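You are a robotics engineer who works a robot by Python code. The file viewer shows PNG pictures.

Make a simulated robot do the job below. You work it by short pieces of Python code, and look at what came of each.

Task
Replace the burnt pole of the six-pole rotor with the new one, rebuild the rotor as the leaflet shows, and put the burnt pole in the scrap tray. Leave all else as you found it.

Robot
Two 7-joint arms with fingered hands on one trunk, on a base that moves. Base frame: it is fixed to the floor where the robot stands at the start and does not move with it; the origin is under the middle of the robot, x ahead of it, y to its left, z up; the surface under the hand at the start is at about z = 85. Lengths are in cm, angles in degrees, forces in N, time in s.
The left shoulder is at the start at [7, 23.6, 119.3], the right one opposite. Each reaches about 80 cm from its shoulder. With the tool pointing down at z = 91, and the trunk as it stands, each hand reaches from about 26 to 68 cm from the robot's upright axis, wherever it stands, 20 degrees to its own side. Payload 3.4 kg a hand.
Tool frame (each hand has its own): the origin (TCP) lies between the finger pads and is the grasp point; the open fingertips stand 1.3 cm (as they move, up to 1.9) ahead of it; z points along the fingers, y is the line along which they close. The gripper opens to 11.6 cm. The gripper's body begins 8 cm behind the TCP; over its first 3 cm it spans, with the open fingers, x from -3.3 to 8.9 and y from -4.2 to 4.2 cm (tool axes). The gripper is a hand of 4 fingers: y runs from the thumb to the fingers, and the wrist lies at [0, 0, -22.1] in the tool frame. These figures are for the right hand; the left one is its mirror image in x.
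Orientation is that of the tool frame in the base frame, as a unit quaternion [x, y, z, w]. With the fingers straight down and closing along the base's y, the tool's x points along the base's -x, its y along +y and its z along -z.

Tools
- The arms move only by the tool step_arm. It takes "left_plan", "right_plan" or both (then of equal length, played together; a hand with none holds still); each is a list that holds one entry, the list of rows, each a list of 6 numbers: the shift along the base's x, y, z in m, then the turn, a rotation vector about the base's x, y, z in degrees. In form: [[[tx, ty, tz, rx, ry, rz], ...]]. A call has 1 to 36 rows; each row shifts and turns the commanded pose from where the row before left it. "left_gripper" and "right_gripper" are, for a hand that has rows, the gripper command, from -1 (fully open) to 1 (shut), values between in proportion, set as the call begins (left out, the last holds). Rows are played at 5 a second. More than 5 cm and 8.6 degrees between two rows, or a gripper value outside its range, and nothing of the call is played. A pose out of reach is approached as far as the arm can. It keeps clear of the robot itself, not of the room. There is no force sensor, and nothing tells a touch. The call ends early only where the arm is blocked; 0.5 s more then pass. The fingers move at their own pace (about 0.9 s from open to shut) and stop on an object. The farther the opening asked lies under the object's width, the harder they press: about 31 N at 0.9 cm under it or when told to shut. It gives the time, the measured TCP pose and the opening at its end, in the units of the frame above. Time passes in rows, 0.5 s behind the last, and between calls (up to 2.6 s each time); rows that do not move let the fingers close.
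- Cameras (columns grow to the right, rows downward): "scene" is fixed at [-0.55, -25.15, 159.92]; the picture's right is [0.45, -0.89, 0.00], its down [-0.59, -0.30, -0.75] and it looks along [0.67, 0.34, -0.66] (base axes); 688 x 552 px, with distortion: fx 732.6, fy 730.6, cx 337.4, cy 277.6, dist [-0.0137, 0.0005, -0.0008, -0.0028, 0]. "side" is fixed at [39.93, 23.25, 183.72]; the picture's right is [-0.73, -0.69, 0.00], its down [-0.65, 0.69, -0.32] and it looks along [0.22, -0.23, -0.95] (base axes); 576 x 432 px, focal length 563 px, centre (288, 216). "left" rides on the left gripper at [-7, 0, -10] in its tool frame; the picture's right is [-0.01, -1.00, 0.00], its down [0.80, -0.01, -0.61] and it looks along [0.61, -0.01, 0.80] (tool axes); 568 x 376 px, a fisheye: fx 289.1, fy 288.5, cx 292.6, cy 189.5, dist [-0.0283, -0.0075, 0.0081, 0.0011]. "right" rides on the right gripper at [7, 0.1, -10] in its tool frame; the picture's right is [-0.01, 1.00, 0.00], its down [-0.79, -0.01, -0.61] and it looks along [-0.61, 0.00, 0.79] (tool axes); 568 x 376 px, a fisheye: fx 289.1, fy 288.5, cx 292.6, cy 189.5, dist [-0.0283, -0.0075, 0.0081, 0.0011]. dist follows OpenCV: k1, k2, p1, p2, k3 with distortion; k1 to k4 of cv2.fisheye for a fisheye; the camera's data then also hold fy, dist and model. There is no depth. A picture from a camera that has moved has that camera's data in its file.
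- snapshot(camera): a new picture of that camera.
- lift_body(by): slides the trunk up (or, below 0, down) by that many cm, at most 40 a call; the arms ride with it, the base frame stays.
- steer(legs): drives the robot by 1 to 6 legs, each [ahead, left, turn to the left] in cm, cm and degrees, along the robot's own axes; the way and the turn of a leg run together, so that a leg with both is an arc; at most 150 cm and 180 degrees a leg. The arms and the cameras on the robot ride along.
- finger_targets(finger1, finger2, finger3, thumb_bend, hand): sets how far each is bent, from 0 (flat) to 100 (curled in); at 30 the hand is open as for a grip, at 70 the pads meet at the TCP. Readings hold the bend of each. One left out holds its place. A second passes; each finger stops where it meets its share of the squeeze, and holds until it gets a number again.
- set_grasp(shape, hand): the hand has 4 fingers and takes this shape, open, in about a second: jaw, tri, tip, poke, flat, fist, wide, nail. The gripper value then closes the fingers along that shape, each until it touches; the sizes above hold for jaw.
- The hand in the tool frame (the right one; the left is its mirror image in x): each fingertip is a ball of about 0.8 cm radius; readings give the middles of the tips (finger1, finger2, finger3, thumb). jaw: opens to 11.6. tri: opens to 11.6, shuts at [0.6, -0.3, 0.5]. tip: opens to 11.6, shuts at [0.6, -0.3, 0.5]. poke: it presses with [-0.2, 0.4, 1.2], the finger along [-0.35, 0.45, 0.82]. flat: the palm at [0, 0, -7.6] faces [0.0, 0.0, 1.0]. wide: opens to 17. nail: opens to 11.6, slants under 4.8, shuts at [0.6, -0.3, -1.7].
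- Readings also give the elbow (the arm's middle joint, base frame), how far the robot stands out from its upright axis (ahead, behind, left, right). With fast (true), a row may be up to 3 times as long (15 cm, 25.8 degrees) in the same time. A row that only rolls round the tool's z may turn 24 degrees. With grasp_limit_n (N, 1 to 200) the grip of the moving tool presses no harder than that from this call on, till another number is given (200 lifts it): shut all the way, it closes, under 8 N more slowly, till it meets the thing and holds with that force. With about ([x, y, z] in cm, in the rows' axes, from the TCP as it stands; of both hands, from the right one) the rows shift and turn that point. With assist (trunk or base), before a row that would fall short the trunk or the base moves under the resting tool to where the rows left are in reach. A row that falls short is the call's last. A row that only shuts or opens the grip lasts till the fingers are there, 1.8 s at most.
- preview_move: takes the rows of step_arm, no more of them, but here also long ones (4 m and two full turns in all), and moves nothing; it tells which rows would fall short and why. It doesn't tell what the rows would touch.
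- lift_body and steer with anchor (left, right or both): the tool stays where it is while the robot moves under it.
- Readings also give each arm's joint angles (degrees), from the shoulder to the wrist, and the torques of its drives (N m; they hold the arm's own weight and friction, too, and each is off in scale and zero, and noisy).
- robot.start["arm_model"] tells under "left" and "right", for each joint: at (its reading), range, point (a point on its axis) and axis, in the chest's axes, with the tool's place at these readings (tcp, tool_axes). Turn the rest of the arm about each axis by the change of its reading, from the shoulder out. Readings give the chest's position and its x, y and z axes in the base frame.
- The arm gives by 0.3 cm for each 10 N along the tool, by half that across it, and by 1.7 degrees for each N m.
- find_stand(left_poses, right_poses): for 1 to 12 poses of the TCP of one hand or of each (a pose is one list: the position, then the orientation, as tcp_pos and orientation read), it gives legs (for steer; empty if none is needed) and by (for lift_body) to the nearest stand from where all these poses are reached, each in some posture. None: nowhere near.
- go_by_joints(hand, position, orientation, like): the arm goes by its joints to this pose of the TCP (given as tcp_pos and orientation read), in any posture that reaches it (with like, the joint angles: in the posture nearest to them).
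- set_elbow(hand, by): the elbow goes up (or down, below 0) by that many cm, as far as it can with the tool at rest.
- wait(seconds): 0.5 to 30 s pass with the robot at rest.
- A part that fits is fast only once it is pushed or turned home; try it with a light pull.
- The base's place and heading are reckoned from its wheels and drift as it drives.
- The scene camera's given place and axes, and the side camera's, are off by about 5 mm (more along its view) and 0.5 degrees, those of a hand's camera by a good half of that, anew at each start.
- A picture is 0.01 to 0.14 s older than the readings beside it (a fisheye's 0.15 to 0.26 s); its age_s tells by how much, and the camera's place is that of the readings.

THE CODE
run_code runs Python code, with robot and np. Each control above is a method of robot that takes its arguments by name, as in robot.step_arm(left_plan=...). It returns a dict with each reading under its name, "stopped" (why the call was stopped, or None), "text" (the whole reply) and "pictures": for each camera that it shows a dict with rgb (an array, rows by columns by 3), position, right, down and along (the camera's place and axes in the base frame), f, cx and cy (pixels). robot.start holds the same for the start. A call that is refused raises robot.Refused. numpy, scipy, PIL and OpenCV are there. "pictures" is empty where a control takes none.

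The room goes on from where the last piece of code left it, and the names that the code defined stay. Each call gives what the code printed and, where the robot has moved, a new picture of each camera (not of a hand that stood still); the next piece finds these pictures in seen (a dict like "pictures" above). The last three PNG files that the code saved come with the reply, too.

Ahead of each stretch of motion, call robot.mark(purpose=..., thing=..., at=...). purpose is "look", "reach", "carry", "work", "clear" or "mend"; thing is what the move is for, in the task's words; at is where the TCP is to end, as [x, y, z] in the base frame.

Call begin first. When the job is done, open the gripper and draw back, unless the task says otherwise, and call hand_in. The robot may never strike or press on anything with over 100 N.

Request:
begin()

```text
The code runs in /workdir/runs/start0.
time: 0.0
left_tcp_pos: [54.08, 13.96, 109.36]
left_orientation: [0.0, 1.0, 0.0, 0.0]
left_gripper_width: 11.59
left_shape: jaw
left_bend: [30.0, 30.0, 30.0, 30.0]
left_fingertips: [[-1.92, 6.65, 0.56], [1.89, 6.57, 0.46], [1.95, -6.61, 0.52], [-1.91, -6.62, 0.49]]
left_joint angles: [91.2, 26.0, -68.9, 74.9, -94.9, 111.0, -41.9]
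left_joint torques: [18.77, -0.19, 7.37, 1.4, 0.32, 0.04, 0.11]
left_elbow: [32.66, 32.93, 120.84]
right_tcp_pos: [36.15, -19.51, 109.48]
right_orientation: [0.0, 1.0, 0.0, -0.001]
right_gripper_width: 11.59
right_shape: jaw
right_bend: [30.0, 30.0, 30.0, 30.0]
right_fingertips: [[1.87, 6.6, 0.48], [-1.98, 6.62, 0.53], [-1.87, -6.61, 0.53], [1.89, -6.51, 0.47]]
right_joint angles: [-24.2, 130.7, 43.6, 125.5, 126.8, -78.4, -34.6]
right_joint torques: [8.3, 3.34, 4.18, -2.8, -0.01, -0.11, 0.02]
right_elbow: [16.89, -43.0, 135.84]
trunk travel left (down, up): [-70.0, 24.0]
robot x, y, heading: [0.2, -0.18, -0.0]
stands out: [63.7, 26.3, 40.7, 50.5]
chest position: [0.29, 0.02, 119.33]
chest axes: [[1.0, 0.0, -0.0028], [0.0, 1.0, 0.0004], [0.0028, -0.0004, 1.0]]
at 0 s; pictures: scene, right, left, side
```

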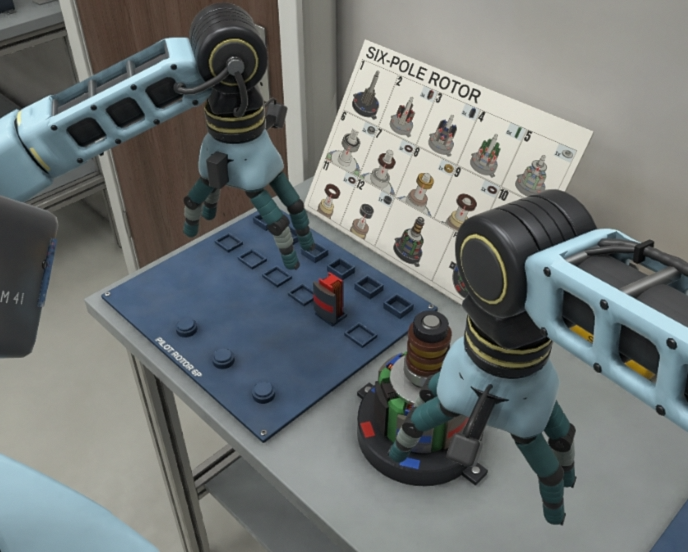

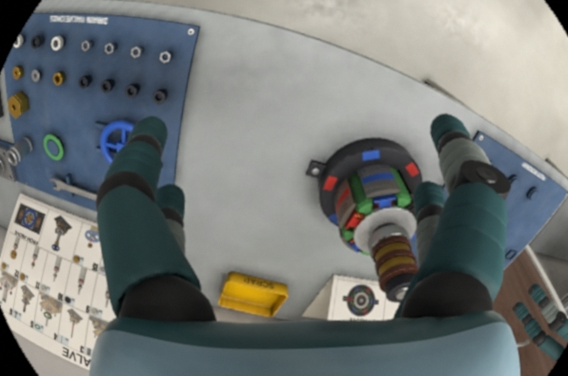

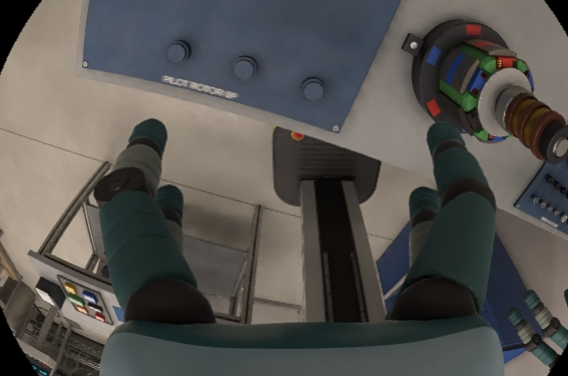

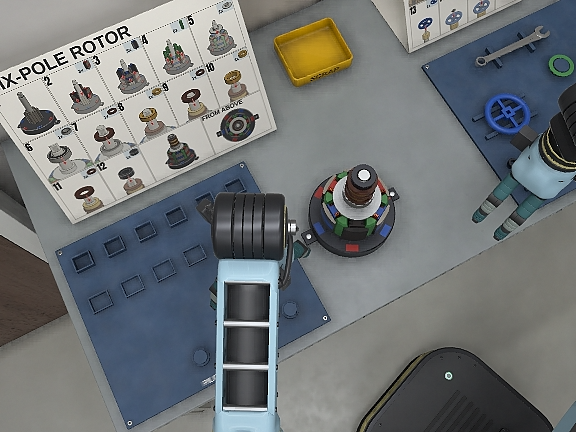

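```python
import numpy as np, cv2, json
from PIL import Image
print(robot.start.keys())
P=robot.start['pictures']
for k,v in P.items():
    print(k,{a:(b if a!='rgb' else b.shape) for a,b in v.items()})
def crop(img,box,s,name):
    im=Image.fromarray(img).crop(box)
    im=im.resize((int(im.width*s),int(im.height*s)),Image.LANCZOS)
    im.save(name)
crop(P['scene']['rgb'],(300,30,600,310),4,'a.png')
crop(P['side']['rgb'],(0,0,290,230),4,'b.png')
crop(P['side']['rgb'],(290,140,420,270),8,'c.png')
print(robot.start['arm_model'])
```

```text
dict_keys(['stopped', 'text', 'time', 'left_tcp_pos', 'left_orientation', 'left_gripper_width', 'left_shape', 'left_bend', 'left_fingertips', 'left_joint angles', 'left_joint torques', 'left_elbow', 'right_tcp_pos', 'right_orientation', 'right_gripper_width', 'right_shape', 'right_bend', 'right_fingertips', 'right_joint angles', 'right_joint torques', 'right_elbow', 'trunk travel left (down, up)', 'robot x, y, heading', 'stands out', 'chest position', 'chest axes', 'pictures', 'arm_model'])
scene {'position': array([ -0.55, -25.15, 159.92]), 'right': array([ 0.4511, -0.8925,  0.    ]), 'down': array([-0.5859, -0.2961, -0.7543]), 'along': array([ 0.6732,  0.3403, -0.6565]), 'f': 732.6, 'cx': 337.4, 'cy': 277.6, 'fy': 730.6, 'dist': array([-0.0137,  0.0005, -0.0008, -0.0028,  0.    ]), 'model': 'radial', 'age_s': 0.026, 'rgb': (552, 688, 3)}
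right {'position': array([ 29.03, -19.6 , 119.39]), 'right': array([7.8e-03, 1.0e+00, 2.0e-04]), 'down': array([ 0.7949, -0.0064,  0.6068]), 'along': array([ 0.6068, -0.0045, -0.7949]), 'f': 289.1, 'cx': 292.6, 'cy': 189.5, 'fy': 288.5, 'dist': array([-0.0283, -0.0075,  0.0081,  0.0011]), 'model': 'fisheye', 'age_s': 0.18, 'rgb': (376, 568, 3)}
left {'position': array([ 61.18,  13.95, 119.36]), 'right': array([ 0.0081, -1.    , -0.002 ]), 'down': array([-0.7936, -0.0076,  0.6084]), 'along': array([-0.6084, -0.0034, -0.7937]), 'f': 289.1, 'cx': 292.6, 'cy': 189.5, 'fy': 288.5, 'dist': array([-0.0283, -0.0075,  0.0081,  0.0011]), 'model': 'fisheye', 'age_s': 0.201, 'rgb': (376, 568, 3)}
side {'position': array([ 39.93,  23.25, 183.72]), 'right': array([-0.7258, -0.688 ,  0.    ]), 'down': array([-0.6511,  0.6869, -0.3229]), 'along': array([ 0.2221, -0.2343, -0.9464]), 'f': 562.9, 'cx': 288.0, 'cy': 216.0, 'age_s': 0.045, 'rgb': (432, 576, 3)}
{'left': {'at': [91.19, 26.05, -68.93, 74.87, -94.88, 111.04, -41.91], 'range': [[-66.0, 170.0], [-23.0, 147.0], [-147.0, 147.0], [2.0, 144.0], [-164.0, 164.0], [-115.0, 115.0], [-172.0, 172.0]], 'point': [[6.67, 16.96, 0.02], [6.67, 23.65, 0.02], [14.04, 27.26, 0.19], [32.39, 33.26, 1.65], [40.61, 28.36, 4.95], [53.44, 14.02, 12.42], [53.47, 14.02, 6.92]], 'axis': [[0.0, -1.0, 0.0004], [-0.0235, 0.0004, 0.9997], [-0.8982, -0.4391, -0.021], [0.1798, -0.3233, -0.929], [-0.6217, 0.6946, -0.362], [0.7443, 0.6679, 0.0031], [-0.0045, 0.0003, 1.0]], 'slides': [False, False, False, False, False, False, False], 'tcp': [53.54, 14.02, -9.72], 'tool_axes': [[-1.0, 0.0001, -0.0045], [0.0001, 1.0, -0.0003], [0.0045, -0.0003, -1.0]]}, 'right': {'at': [-24.23, 130.69, 43.58, 125.55, 126.82, -78.43, -34.64], 'range': [[-66.0, 170.0], [-23.0, 147.0],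 [-147.0, 147.0], [2.0, 144.0], [-164.0, 164.0], [-115.0, 115.0], [-172.0, 172.0]], 'point': [[6.67, -16.87, 0.03], [6.67, -23.56, 0.04], [8.85, -29.78, 4.92], [16.45, -43.01, 16.84], [23.94, -36.2, 16.61], [35.43, -19.55, 12.52], [35.46, -19.55, 7.02]], 'axis': [[0.0, -1.0, 0.0004], [-0.9131, 0.0002, 0.4078], [0.2659, -0.7581, 0.5955], [-0.4055, 0.4725, 0.7825], [0.5571, 0.8064, -0.1983], [0.8232, -0.5678, 0.0035], [0.0042, 0.0, -1.0]], 'slides': [False, False, False, False, False, False, False], 'tcp': [35.53, -19.55, -9.62], 'tool_axes': [[-1.0, -0.0008, -0.0042], [-0.0008, 1.0, 0.0], [0.0042, 0.0, -1.0]]}}
at 0 s; pictures: a.png, b.png, c.png
```

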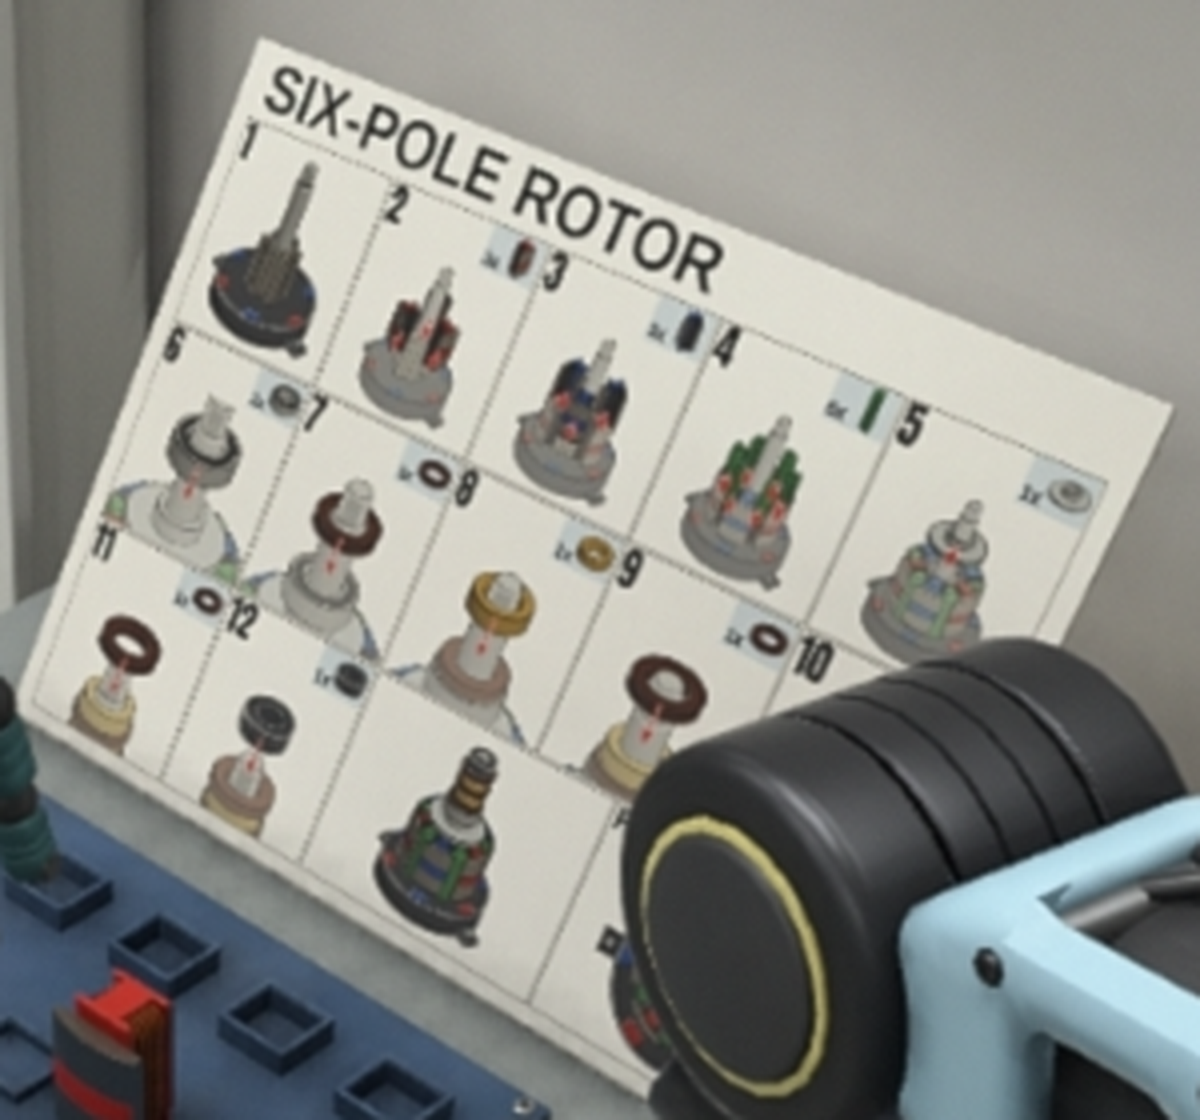

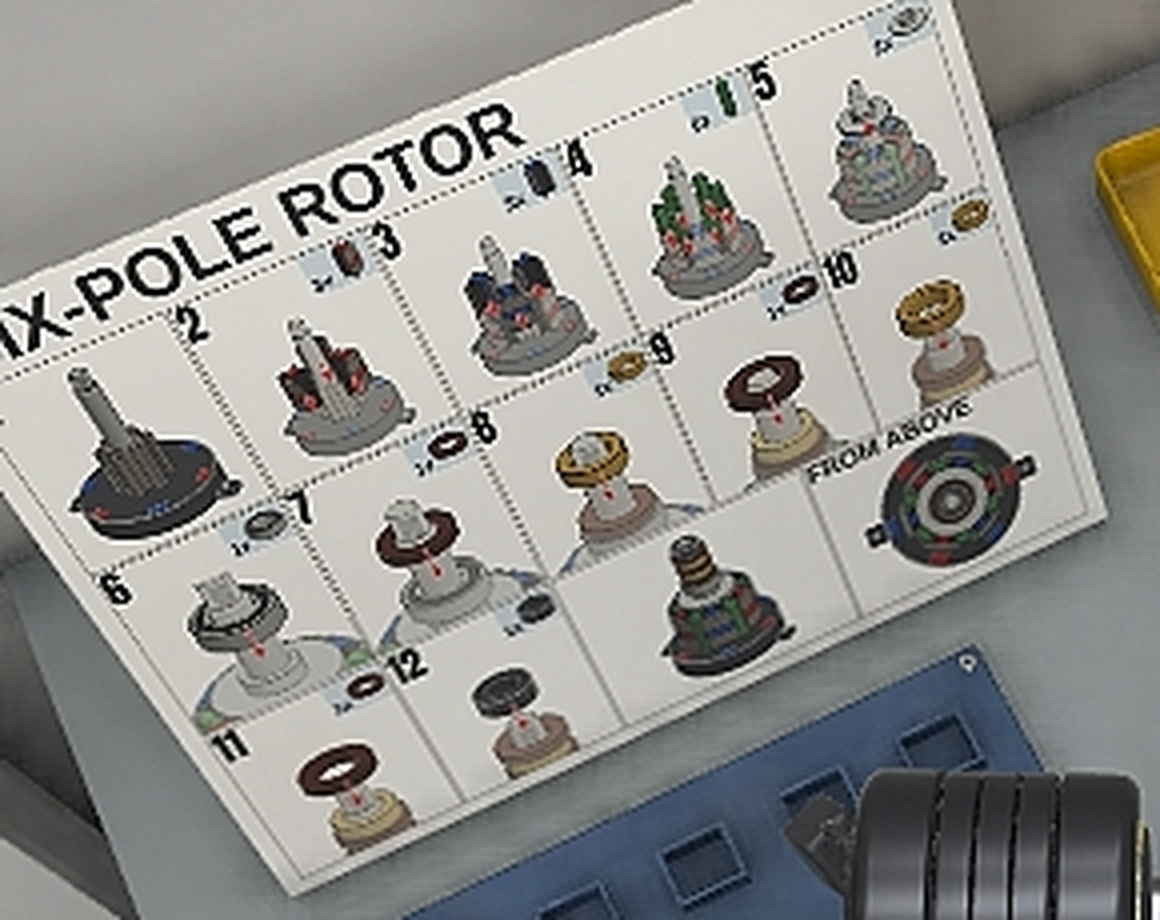

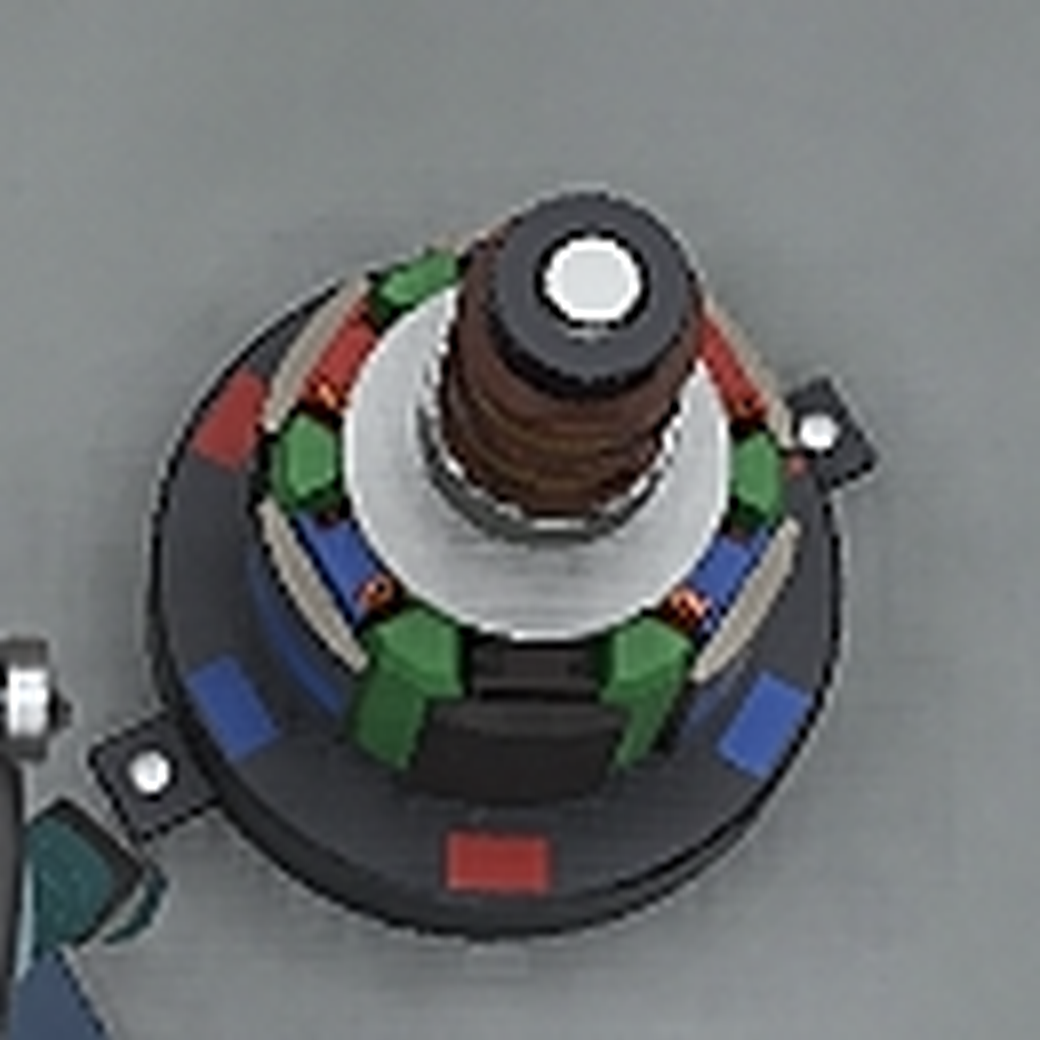

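```python
crop(P['scene']['rgb'],(340,290,500,500),6,'a.png')
crop(P['right']['rgb'],(295,125,445,325),6,'b.png')
crop(P['left']['rgb'],(390,0,568,180),6,'c.png')
import pickle,os
pickle.dump(P,open('P0.pkl','wb'))
```

```text
at 0 s; pictures: a.png, b.png, c.png
```

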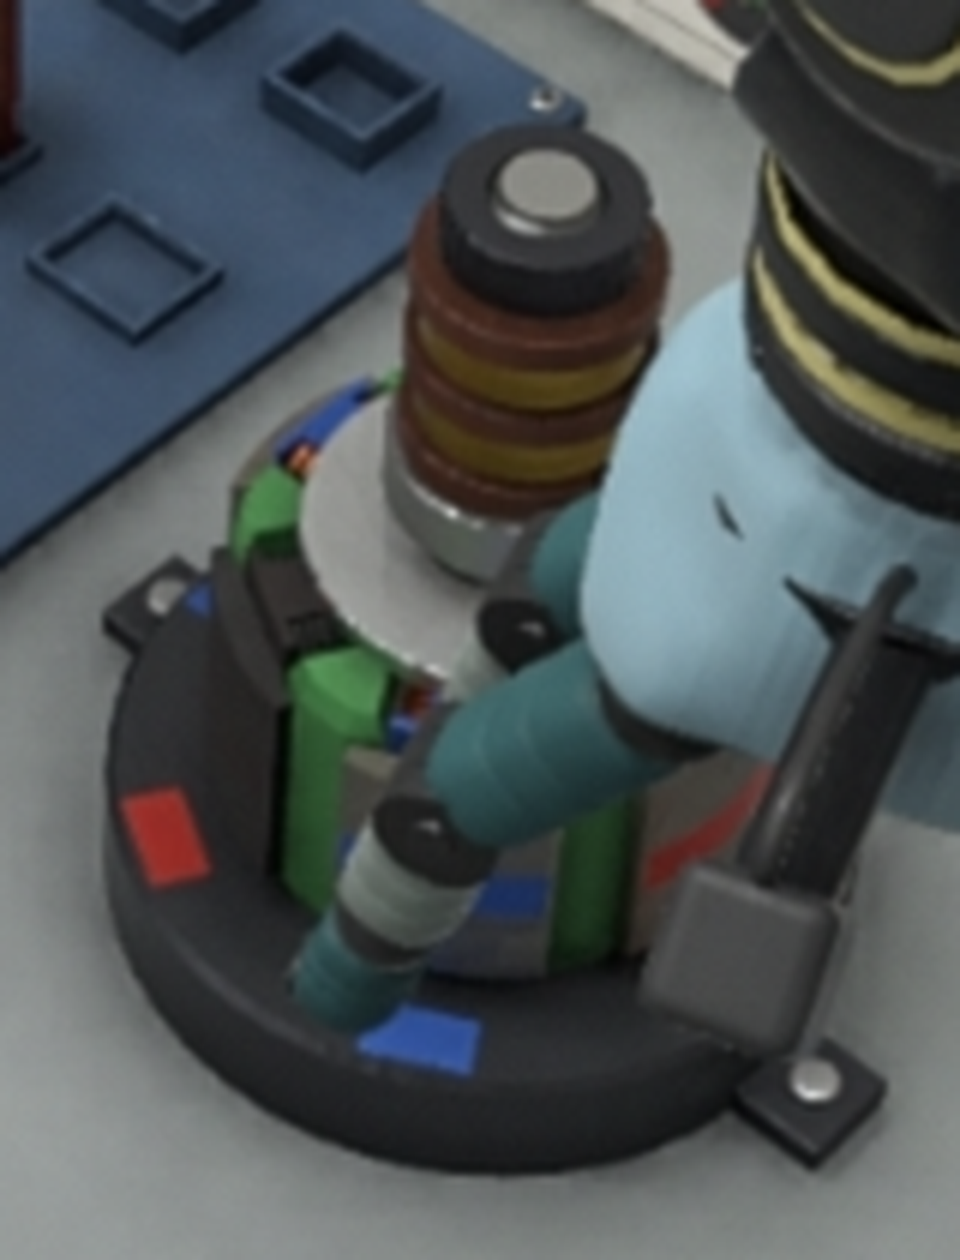

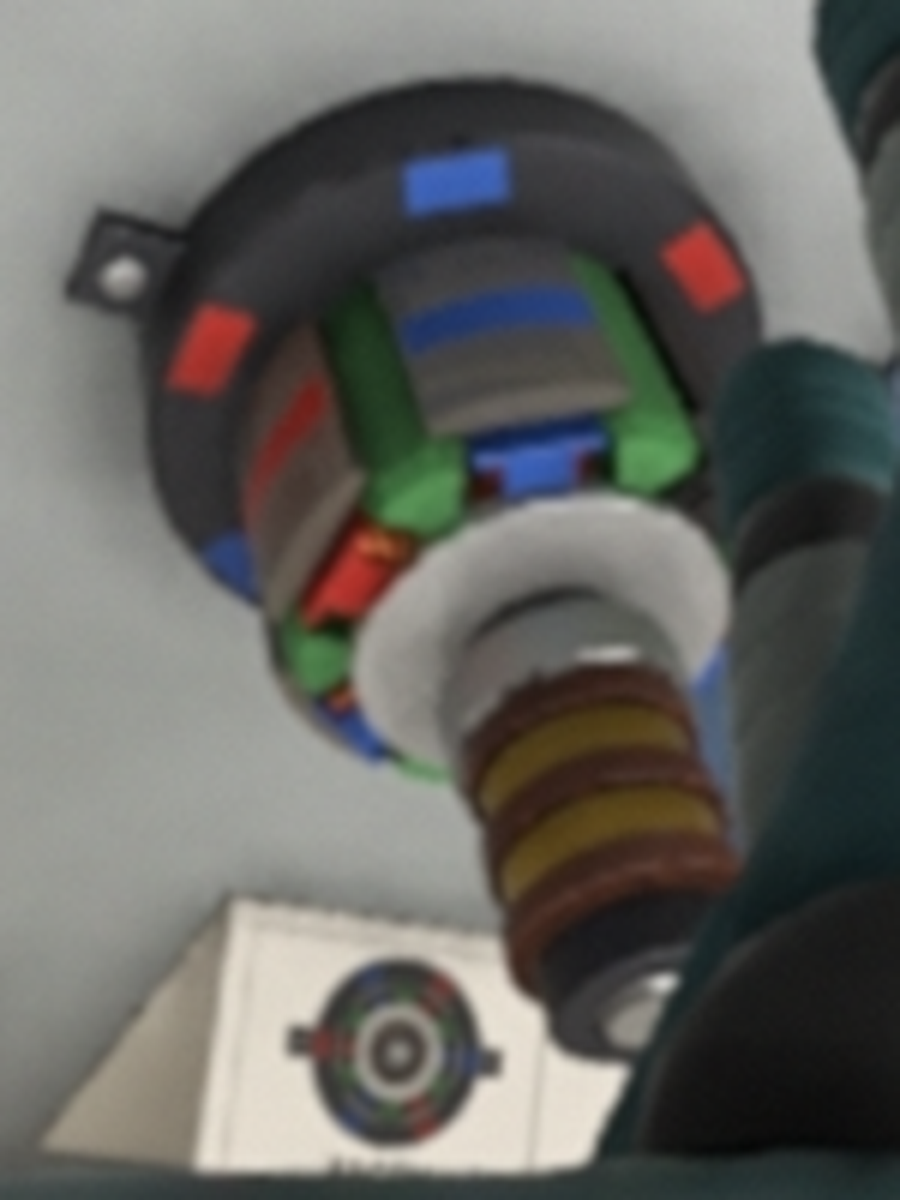

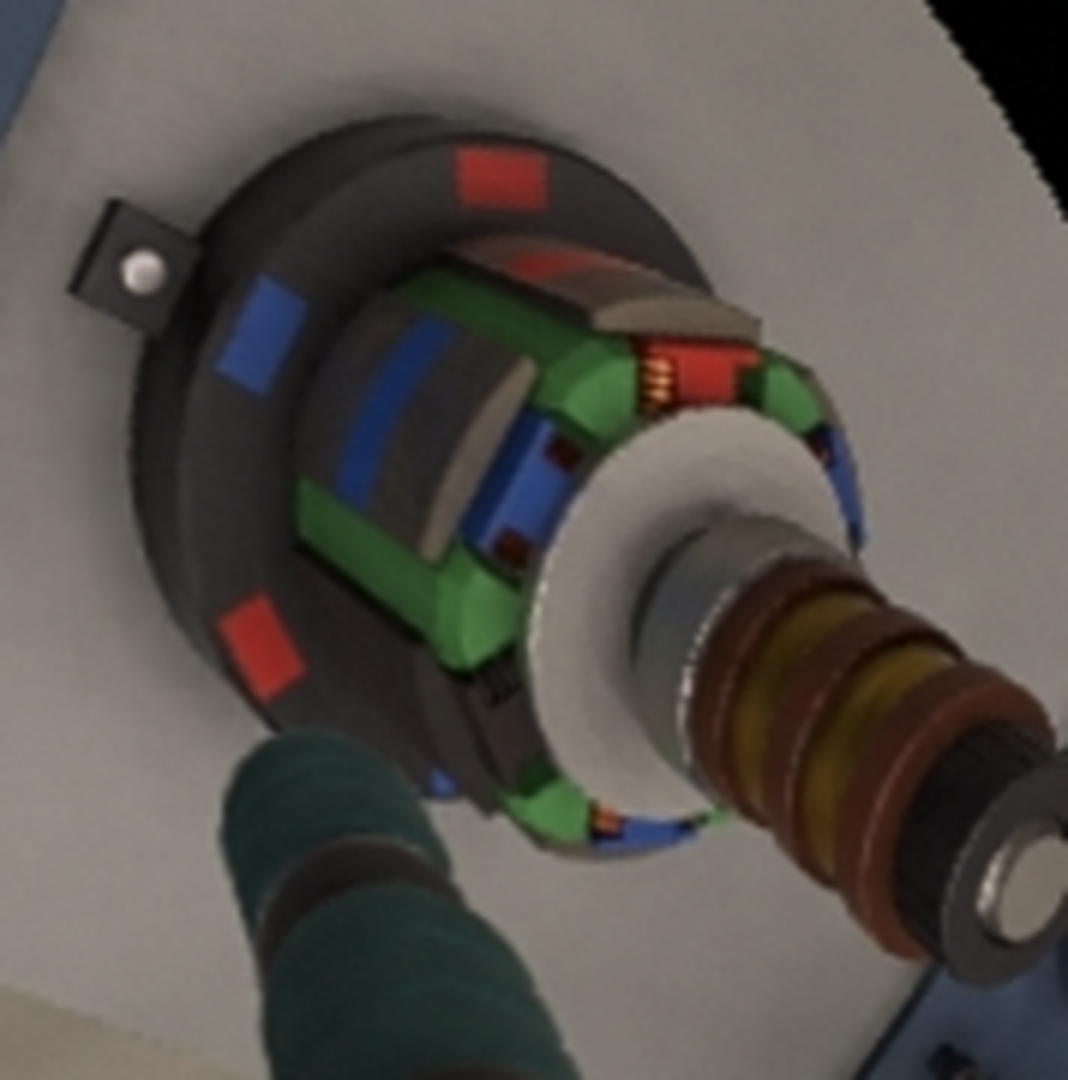

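```python
crop(P['scene']['rgb'],(90,190,450,450),3.5,'a.png')
crop(P['side']['rgb'],(40,150,340,432),4,'b.png')
crop(P['scene']['rgb'],(295,255,385,355),10,'c.png')
```

```text
at 0 s; pictures: a.png, b.png, c.png
```

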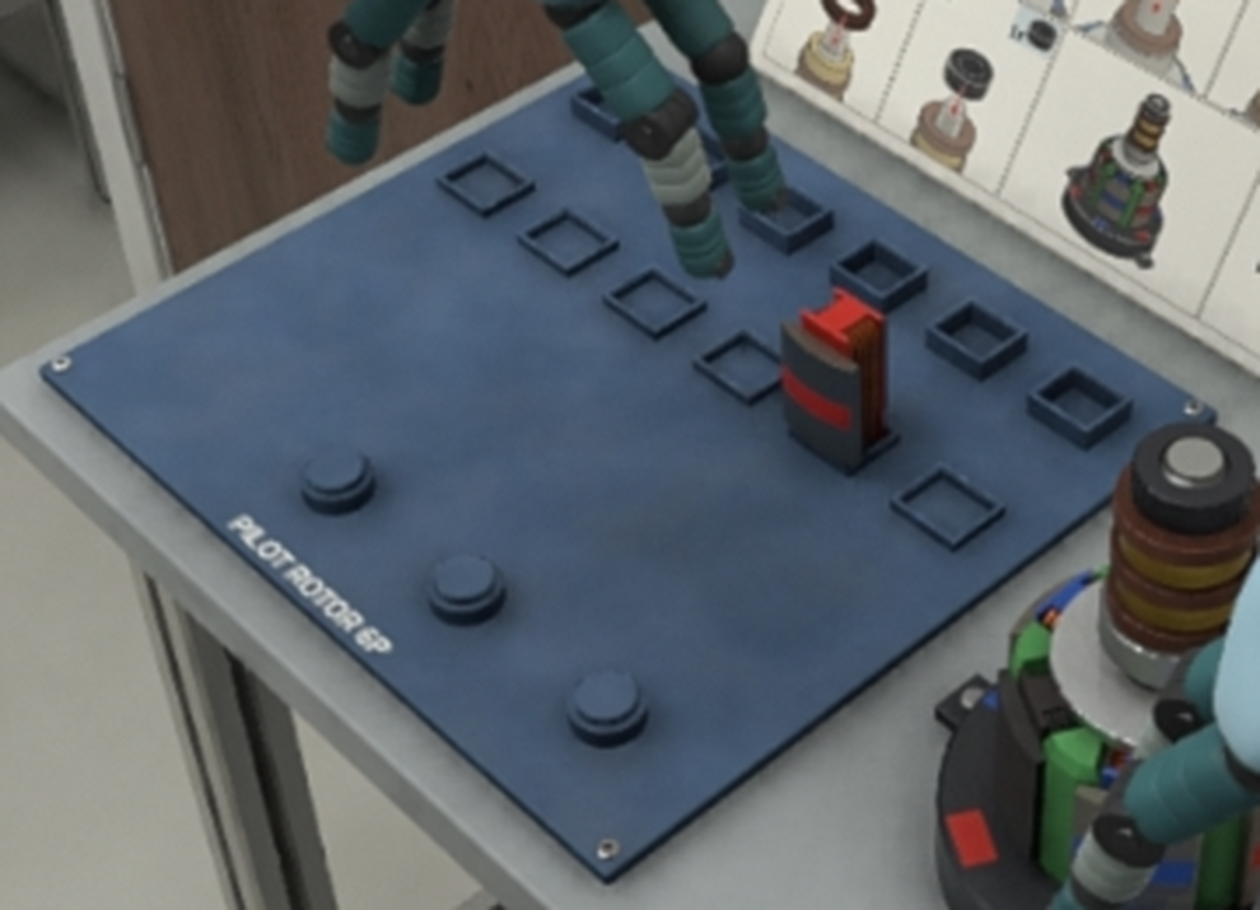

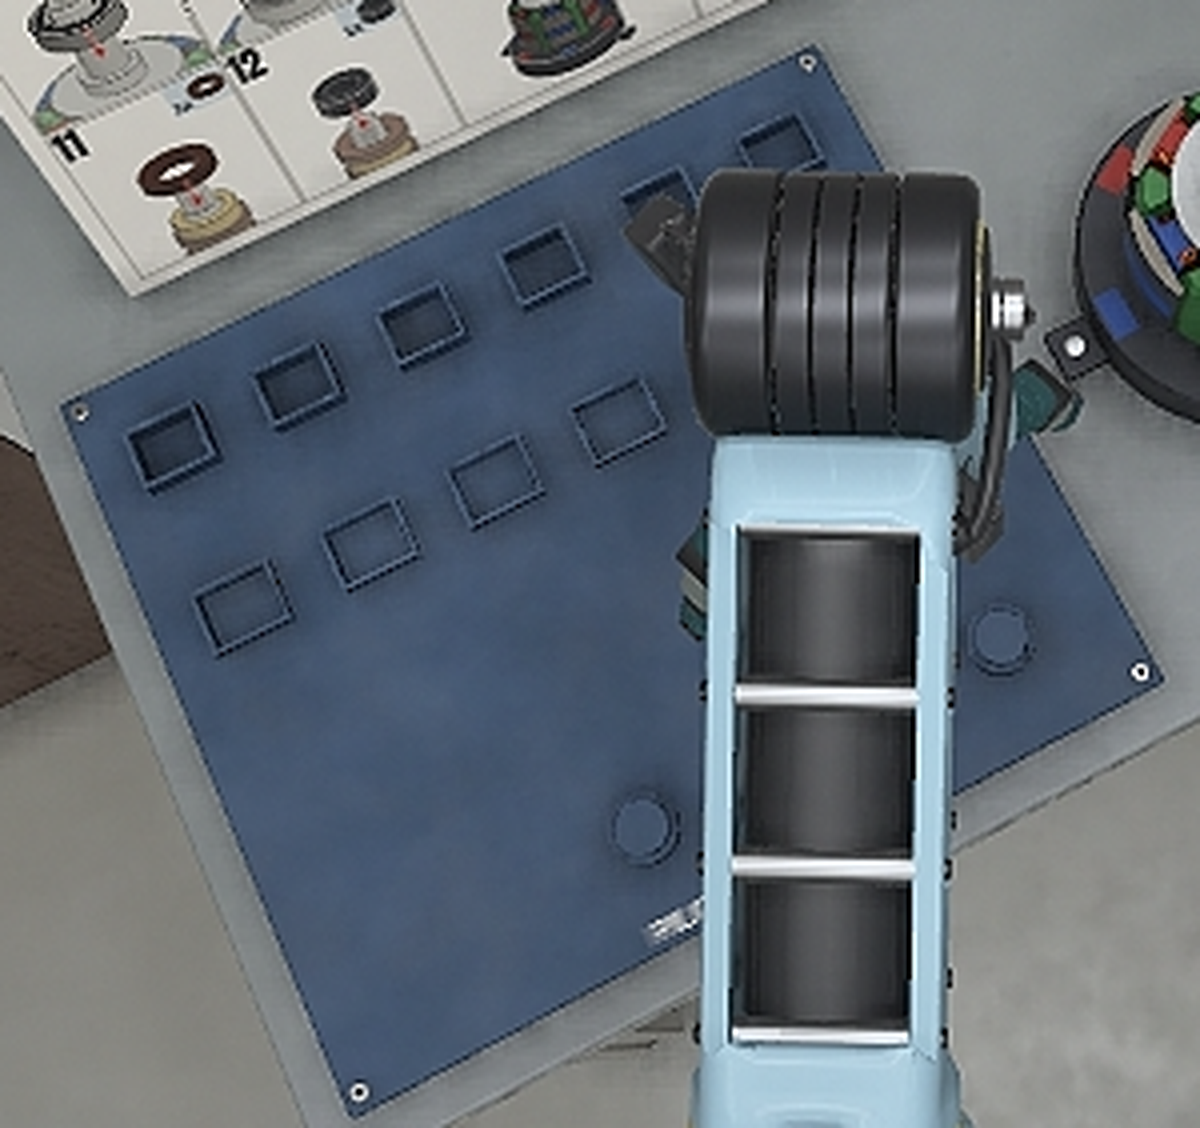

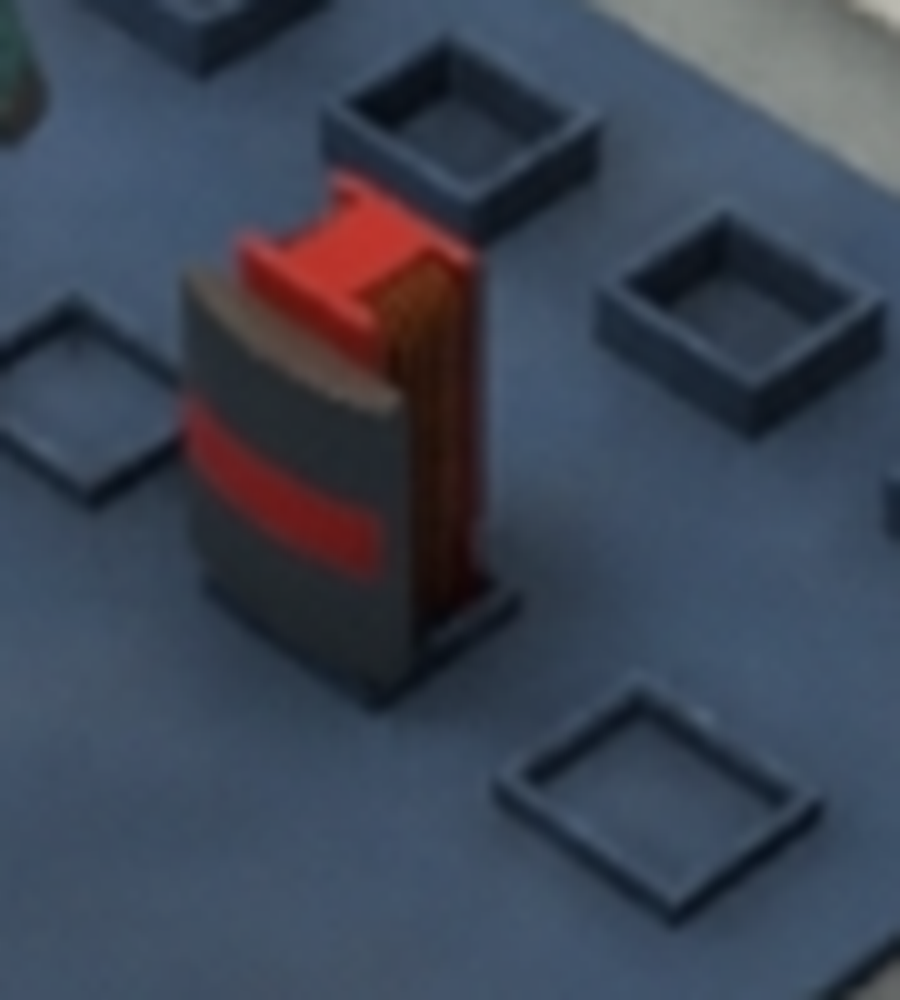

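```python
from scipy.spatial.transform import Rotation as Rot
from scipy.optimize import least_squares
def camR(c): return np.array([c['right'],c['down'],c['along']],float)
def proj(c,X):
    X=np.atleast_2d(np.asarray(X,float))
    p=(X-c['position'])@camR(c).T
    fx=c['f'];fy=c.get('fy',fx)
    m=c.get('model')
    if m=='fisheye':
        r=np.hypot(p[:,0],p[:,1]);th=np.arctan2(r,p[:,2]);k=c['dist']
        td=th*(1+k[0]*th**2+k[1]*th**4+k[2]*th**6+k[3]*th**8)
        s=td/np.maximum(r,1e-9)
        return np.c_[fx*p[:,0]*s+c['cx'],fy*p[:,1]*s+c['cy']]
    x=p[:,0]/p[:,2];y=p[:,1]/p[:,2]
    if m=='radial':
        k1,k2,p1,p2,k3=c['dist'];r2=x*x+y*y;d=1+k1*r2+k2*r2**2+k3*r2**3
        x,y=x*d+2*p1*x*y+p2*(r2+2*x*x),y*d+p1*(r2+2*y*y)+2*p2*x*y
    return np.c_[fx*x+c['cx'],fy*y+c['cy']]
def ray(c,uv):
    fx=c['f'];fy=c.get('fy',fx)
    x=(uv[0]-c['cx'])/fx;y=(uv[1]-c['cy'])/fy
    m=c.get('model')
    if m=='fisheye':
        td=np.hypot(x,y);th=td;k=c['dist']
        for i in range(20): th=td/(1+k[0]*th**2+k[1]*th**4+k[2]*th**6+k[3]*th**8)
        d=np.array([x/td*np.sin(th),y/td*np.sin(th),np.cos(th)])
    else:
        if m=='radial':
            x,y=cv2.undistortPoints(np.array([[uv]],float),np.array([[fx,0,c['cx']],[0,fy,c['cy']],[0,0,1]]),np.array(c['dist']))[0,0]
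        d=np.array([x,y,1.]);d/=np.linalg.norm(d)
    return camR(c).T@d
def onz(c,uv,z):
    d=ray(c,uv);return c['position']+d*(z-c['position'][2])/d[2]
def tri(obs):
    A=np.zeros((3,3));b=np.zeros(3)
    for c,uv in obs:
        d=ray(c,uv);M=np.eye(3)-np.outer(d,d);A+=M;b+=M@c['position']
    X=np.linalg.solve(A,b)
    return X,[np.round(proj(c,X)[0]-uv,1) for c,uv in obs]
def cp(box,s,p): # crop px -> source px (pixel-centre convention)
    return np.array([box[0]+p[0]/s-0.5,box[1]+p[1]/s-0.5])
S=lambda x,y:cp((340,290),6,(x,y)); R_=lambda x,y:cp((295,125),6,(x,y)); L_=lambda x,y:cp((390,0),6,(x,y)); D=lambda x,y:cp((290,140),8,(x,y))
S2=lambda x,y:cp((90,190),3.5,(x,y)); D2=lambda x,y:cp((40,150),4,(x,y))
OBS={
'top':{'scene':S(547,185),'side':D(593,279),'left':L_(1030,888)},
'screwL':{'scene':S(168,596),'side':D(150,772),'left':L_(143,271)},
'screwR':{'scene':S(815,1080),'side':D(817,431),'right':R_(122,276)},
'redB':{'scene':S(166,837),'side':D(498,863),'right':R_(703,267),'left':L_(262,646)},
'blue1':{'side':D(765,724),'right':R_(457,181)},
'blue2':{'side':D(232,709),'left':L_(261,336)},
'red2':{'side':D(230,422),'left':L_(502,179)},
'm1':{'scene':S2(60,363),'side':D2(358,1091),'left':np.array([85.3,64.3])},
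'm2':{'scene':S2(608,849),'side':D2(1140,671),'left':np.array([336,128.])},
'm3':{'scene':S2(1193,406),'side':D2(808,62)},
'peg1':{'scene':S2(337,468),'side':D2(642,826)},
'peg3':{'scene':S2(607,695),'side':D2(1000,635)},
}
for k,o in OBS.items():
    X,r=tri([(P[c],uv) for c,uv in o.items()]);print(k,X.round(2),r)
crop(P['left']['rgb'],(70,20,360,150),4,'a.png')
crop(P['right']['rgb'],(430,100,568,300),6,'b.png')
```

```text
top [ 54.56  -8.81 104.63] [array([ 1.9, -0.4]), array([-0.4,  2.1]), array([1.2, 0.1])]
screwL [57.44 -0.48 85.88] [array([ 1.4, -0.6]), array([-0.3,  1.4]), array([0.6, 0.2])]
screwR [ 51.61 -17.02  86.06] [array([-0.5, -0.1]), array([0. , 2.5]), array([-2.5,  2.6])]
redB [50.   -3.62 87.89] [array([-0.3, -0.4]), array([-0.4,  2.3]), array([-2.8,  2.2]), array([-0.1,  1.3])]
blue1 [ 47.63 -10.01  88.37] [array([0.5, 2.6]), array([-2. ,  2.8])]
blue2 [56.83 -2.47 87.76] [array([-0.1,  0.8]), array([ 1.1, -0.3])]
red2 [61.38 -7.43 88.07] [array([0.2, 0.9]), array([ 1. , -0.7])]
m1 [57.08 42.89 85.45] [array([ 1. , -0.8]), array([0.5, 1.6]), array([ 0.2, -0.6])]
m2 [45.43  8.24 85.66] [array([ 1.2, -0.6]), array([0.1, 1.3]), array([ 0.4, -0.1])]
m3 [76.02 -2.06 86.1 ] [array([ 1.5, -0.9]), array([0. , 1.4])]
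peg1 [56.22 27.53 86.59] [array([ 1.1, -0.4]), array([0.1, 1.1])]
peg3 [50.78 11.4  86.77] [array([ 1.4, -0.7]), array([0.1, 1.2])]
at 0 s; pictures: a.png, b.png
```

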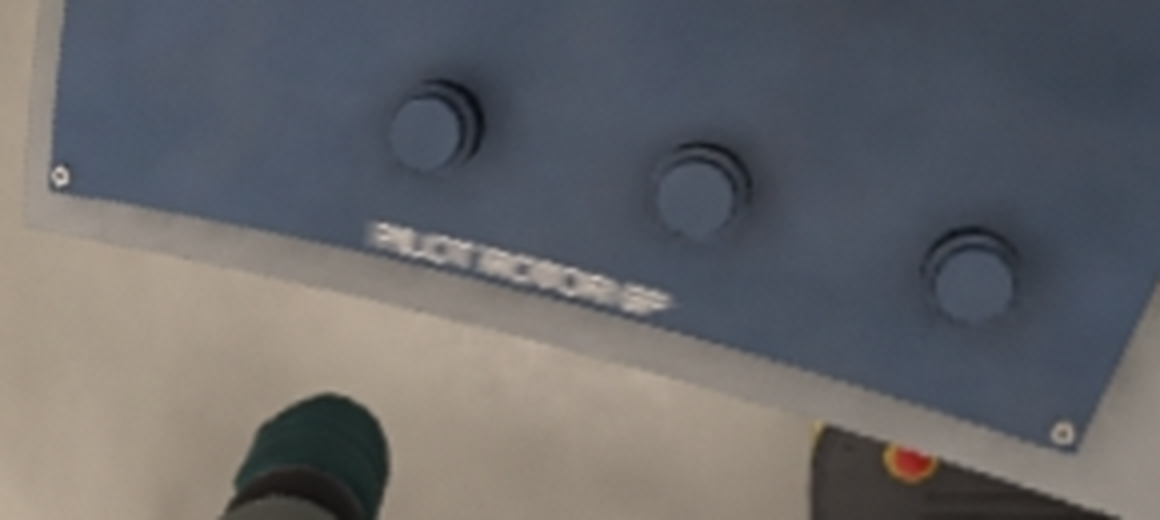

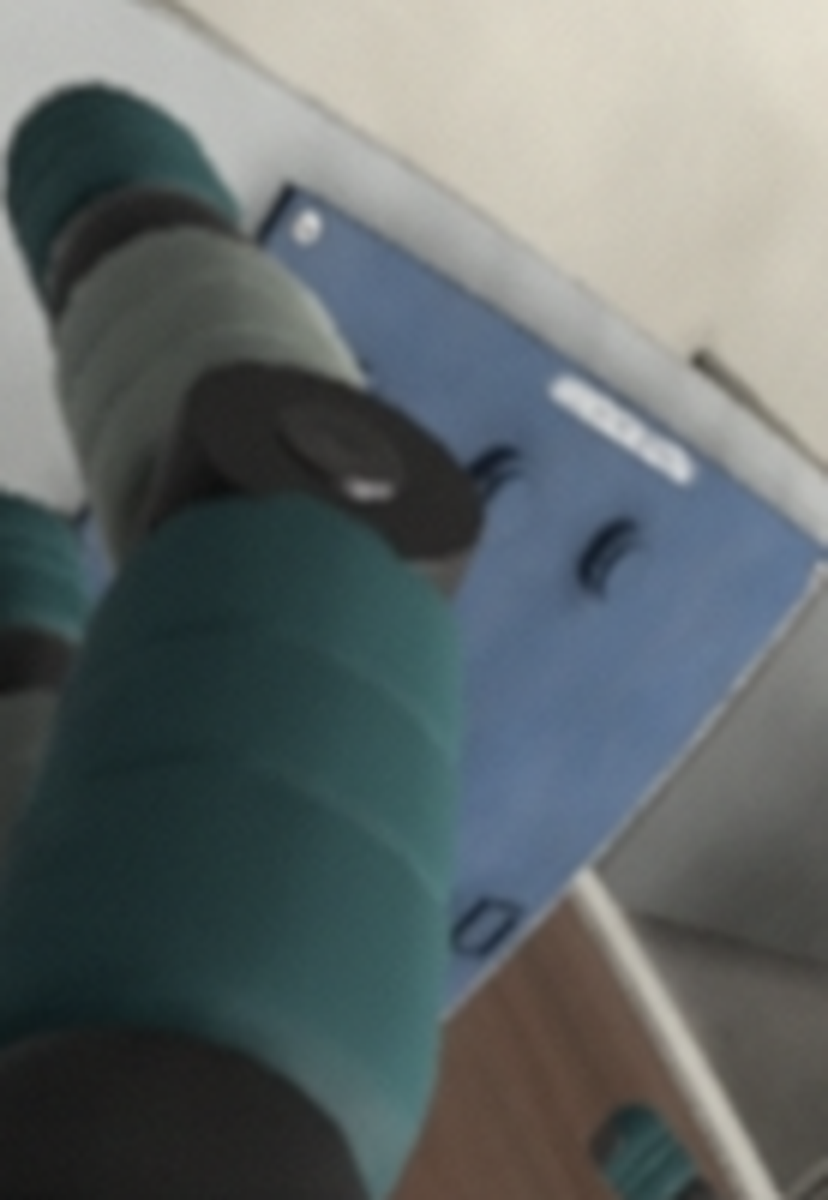

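```python
L2=lambda x,y:cp((70,20),4,(x,y)); R2=lambda x,y:cp((430,100),6,(x,y))
OBS['m1']['left']=L2(60,176);OBS['m2']['left']=L2(1062,433);OBS['m2']['right']=R2(308,226)
OBS['peg1']['left']=L2(426,133);OBS['peg3']['left']=L2(974,285);OBS['peg2']={'left':L2(696,199),'scene':S2(466,577)}
OBS['peg1']['side']=D2(640,824);OBS['peg3']['side']=D2(1000,632)
OBS['m4']={'side':D2(80,411)}
OBS['ps1']={'scene':S2(486,180),'side':D2(243,606)}
OBS['ps2']={'scene':S2(568,237),'side':D2(371,543)}
OBS['ps3']={'scene':S2(654,298),'side':D2(495,480)}
OBS['ps4']={'scene':S2(746,363),'side':D2(617,419)}
OBS['ps6']={'scene':S2(947,503)}
OBS['ws4']={'scene':S2(878,266),'side':D2(543,263)}
OBS['ws6']={'scene':S2(1079,397)}
OBS['ws5']={'scene':S2(976,329)}
OBS['ws1']={'side':D2(170,444)};OBS['ws2']={'side':D2(297,382)};OBS['ws3']={'side':D2(421,322)}
def adj(c,d):
    c=dict(c);Rm=Rot.from_rotvec(np.radians(d[3:6])).as_matrix()
    c['position']=c['position']+d[:3]
    for k in('right','down','along'): c[k]=Rm@c[k]
    return c
cams=['scene','side','left','right']
u=lambda a:np.array([np.cos(np.radians(a)),np.sin(np.radians(a)),0])
def model(q):
    cx,cy,a,ztop,zs,rs,zb,rb,mx,my,ma,mw,md,zm,px,py,pd,zp,sx,sy,sd,zps,wx,wy,wd,zws=q
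    C=np.array([cx,cy,0]);Z=np.array([0,0,1.])
    M={'top':C+ztop*Z,'screwL':C+rs*u(a)+zs*Z,'screwR':C-rs*u(a)+zs*Z,'blue2':C+rb*u(a)+zb*Z,'redB':C+rb*u(a+60)+zb*Z,'blue1':C+rb*u(a+120)+zb*Z,'red2':C+rb*u(a-60)+zb*Z}
    O=np.array([mx,my,0]);e=u(ma);f=u(ma-90)
    M.update(m2=O+zm*Z,m1=O+mw*e+zm*Z,m3=O+md*f+zm*Z,m4=O+mw*e+md*f+zm*Z)
    for i in range(3): M['peg%d'%(3-i)]=O+(px+pd*i)*e+py*f+zp*Z
    for i in range(6):
        M['ps%d'%(6-i)]=O+(sx+sd*i)*e+sy*f+zps*Z
        M['ws%d'%(6-i)]=O+(wx+wd*i)*e+wy*f+zws*Z
    return M
q0=np.array([54.5,-8.8,71,104.6,86,8.8,88,7,45.4,8.2,71.4,36.5,32.3,85.5,4.7,4,8.5,86.7,3,22,6,86,2.5,29,6,86.5])
def res(x):
    M=model(x[:26]);r=[]
    for i,n in enumerate(cams):
        d=x[26+6*i:32+6*i];c=adj(P[n],d);s=1 if i<2 else .55
        r+=list(d[:3]/(.35*s))+list(d[3:]/(.35*s))
        for k,o in OBS.items():
            if n in o: r+=list((proj(c,M[k])[0]-o[n])/.35)
    return np.array(r)
sol=least_squares(res,np.r_[q0,np.zeros(24)],loss='soft_l1')
print(sol.x[:26].round(2));print(sol.x[26:].reshape(4,6).round(2))
M=model(sol.x[:26]);CA={n:adj(P[n],sol.x[26+6*i:32+6*i]) for i,n in enumerate(cams)}
for k,o in OBS.items(): print(k,M[k].round(2),{n:(proj(CA[n],M[k])[0]-o[n]).round(1).tolist() for n in o})
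print(M['ps5'])
```

```text
[ 54.38  -8.59  71.34 104.59  85.84   8.81  87.83   6.8   45.21   8.57
  71.25  36.42  32.38  85.73   4.67   4.06   8.48  86.84   3.23  20.67
   5.98  86.07   3.16  28.64   5.99  86.76]
[[ 0.04 -0.01  0.3   0.27  0.28 -0.24]
 [-0.15  0.15 -0.29  0.15  0.1  -0.03]
 [-0.1   0.11  0.01  0.08  0.23  0.01]
 [ 0.15 -0.19 -0.02 -0.08 -0.09 -0.11]]
top [ 54.38  -8.59 104.59] {'scene': [-0.0, 0.1], 'side': [-0.2, 0.1], 'left': [0.2, 0.0]}
screwL [57.2  -0.23 85.84] {'scene': [0.2, 0.1], 'side': [-0.0, 0.0], 'left': [-0.2, 0.1]}
screwR [ 51.56 -16.94  85.84] {'scene': [0.1, -0.0], 'side': [0.1, -0.0], 'right': [0.0, 0.1]}
redB [49.89 -3.48 87.83] {'scene': [-0.1, -0.1], 'side': [-0.1, -0.1], 'right': [0.2, -0.0], 'left': [-0.1, 0.2]}
blue1 [47.72 -9.92 87.83] {'side': [-0.4, 0.0], 'right': [-0.2, -0.1]}
blue2 [56.55 -2.15 87.83] {'side': [0.0, -0.4], 'left': [0.0, 0.0]}
red2 [61.04 -7.25 87.83] {'side': [1.0, -0.2], 'left': [-0.3, -0.1]}
m1 [56.91 43.06 85.73] {'scene': [0.1, -0.1], 'side': [0.1, -0.0], 'left': [0.0, 0.1]}
m2 [45.21  8.57 85.73] {'scene': [-0.1, -0.1], 'side': [0.0, 0.2], 'left': [0.1, 0.0], 'right': [-0.1, 0.1]}
m3 [75.87 -1.84 85.73] {'scene': [0.2, 0.3], 'side': [-0.1, 0.2]}
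peg1 [56.   27.74 86.84] {'scene': [-0.1, -0.0], 'side': [0.4, 0.1], 'left': [0.0, -0.0]}
peg3 [50.55 11.69 86.84] {'scene': [0.1, -0.0], 'side': [0.1, 0.8], 'left': [0.1, -0.1]}
peg2 [53.28 19.72 86.84] {'left': [-0.1, -0.2], 'scene': [-0.0, -0.2]}
m4 [87.58 32.65 85.73] {'side': [-0.2, -0.0]}
ps1 [75.43 33.29 86.07] {'scene': [-0.2, 0.0], 'side': [-0.1, -0.2]}
ps2 [73.51 27.63 86.07] {'scene': [-0.2, 0.2], 'side': [-0.2, -0.3]}
ps3 [71.59 21.97 86.07] {'scene': [0.0, 0.1], 'side': [0.0, -0.1]}
ps4 [69.67 16.31 86.07] {'scene': [-0.0, -0.1], 'side': [0.3, -0.1]}
ps6 [65.82  4.99 86.07] {'scene': [-0.2, -0.0]}
ws4 [77.19 13.71 86.76] {'scene': [0.0, 0.0], 'side': [-0.1, 0.2]}
ws6 [73.34  2.36 86.76] {'scene': [0.2, -0.2]}
ws5 [75.27  8.04 86.76] {'scene': [0.0, 0.1]}
ws1 [82.97 30.73 86.76] {'side': [0.1, -0.1]}
ws2 [81.05 25.06 86.76] {'side': [-0.0, 0.1]}
ws3 [79.12 19.38 86.76] {'side': [-0.0, 0.1]}
[67.74486053 10.64611673 86.06538473]
at 0 s; pictures: none, as the robot has not moved
```

```python
from PIL import ImageDraw
AX=np.array([54.38,-8.59,0.])
def circ(c,r,z,n=90):
    t=np.linspace(0,2*np.pi,n+1);return np.c_[c[0]+r*np.cos(t),c[1]+r*np.sin(t),np.full(n+1,z)]
def view(c,box,s,curves=(),pts=(),name=None,gamma=1.0,img=None):
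    a=c['rgb'] if img is None else img
    if gamma!=1: a=(255*(a/255.)**gamma).astype(np.uint8)
    im=Image.fromarray(a).crop(box);im=im.resize((int(im.width*s),int(im.height*s)),Image.BICUBIC)
    d=ImageDraw.Draw(im);cols=['cyan','yellow','magenta','lime','white','orange']
    for i,X in enumerate(curves):
        p=(proj(c,X)+.5-np.array(box[:2]))*s
        d.line([tuple(q) for q in p],fill=cols[i%6],width=1)
    for i,X in enumerate(pts):
        p=(proj(c,X)[0]+.5-np.array(box[:2]))*s
        d.line([p[0]-5,p[1],p[0]+5,p[1]],fill=cols[i%6]);d.line([p[0],p[1]-5,p[0],p[1]+5],fill=cols[i%6])
    if name: im.save(name)
    return im
def unwrap(c,r,z0,z1,a0,a1,ax=None,ppc=60):
    ax=AX if ax is None else ax
    zs=np.arange(z1,z0,-1/ppc);an=np.radians(np.linspace(a0,a1,int(np.radians(a1-a0)*r*ppc)))
    A,Z=np.meshgrid(an,zs);X=np.stack([ax[0]+r*np.cos(A),ax[1]+r*np.sin(A),Z],-1)
    p=proj(c,X.reshape(-1,3)).reshape(*A.shape,2).astype(np.float32)
    im=Image.fromarray(cv2.remap(c['rgb'],p[...,0],p[...,1],cv2.INTER_CUBIC));d=ImageDraw.Draw(im)
    for z in np.arange(np.ceil(z0*2)/2,z1,.5):
        y=(z1-z)*ppc;d.line([0,y,12,y],fill='yellow');d.text((14,y-5),'%.1f'%z,fill='yellow')
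    return im
def hcat(ims,name):
    W=sum(i.width for i in ims);H=max(i.height for i in ims);o=Image.new('RGB',(W,H));x=0
    for i in ims:o.paste(i,(x,0));x+=i.width
    o.save(name)
def g(c,gm=.6):
    c=dict(c);c['rgb']=(255*(c['rgb']/255.)**gm).astype(np.uint8);return c
hcat([unwrap(g(CA['scene']),2.3,92,106,106,286),unwrap(g(CA['left']),2.3,92,106,-20,160),unwrap(g(CA['right']),2.3,92,106,110,290)],'a.png')
cv=[circ(AX,.9,104.59),circ(AX,1.8,104.2),circ(AX,2.3,102.6),circ(AX,3.8,95.5),circ(AX,7.6,87.8)]
hcat([view(CA['scene'],(370,300,470,440),7,cv,gamma=.7),view(CA['side'],(310,155,410,260),7,cv,gamma=.7)],'b.png')
```

```text
at 0 s; pictures: a.png, b.png
```

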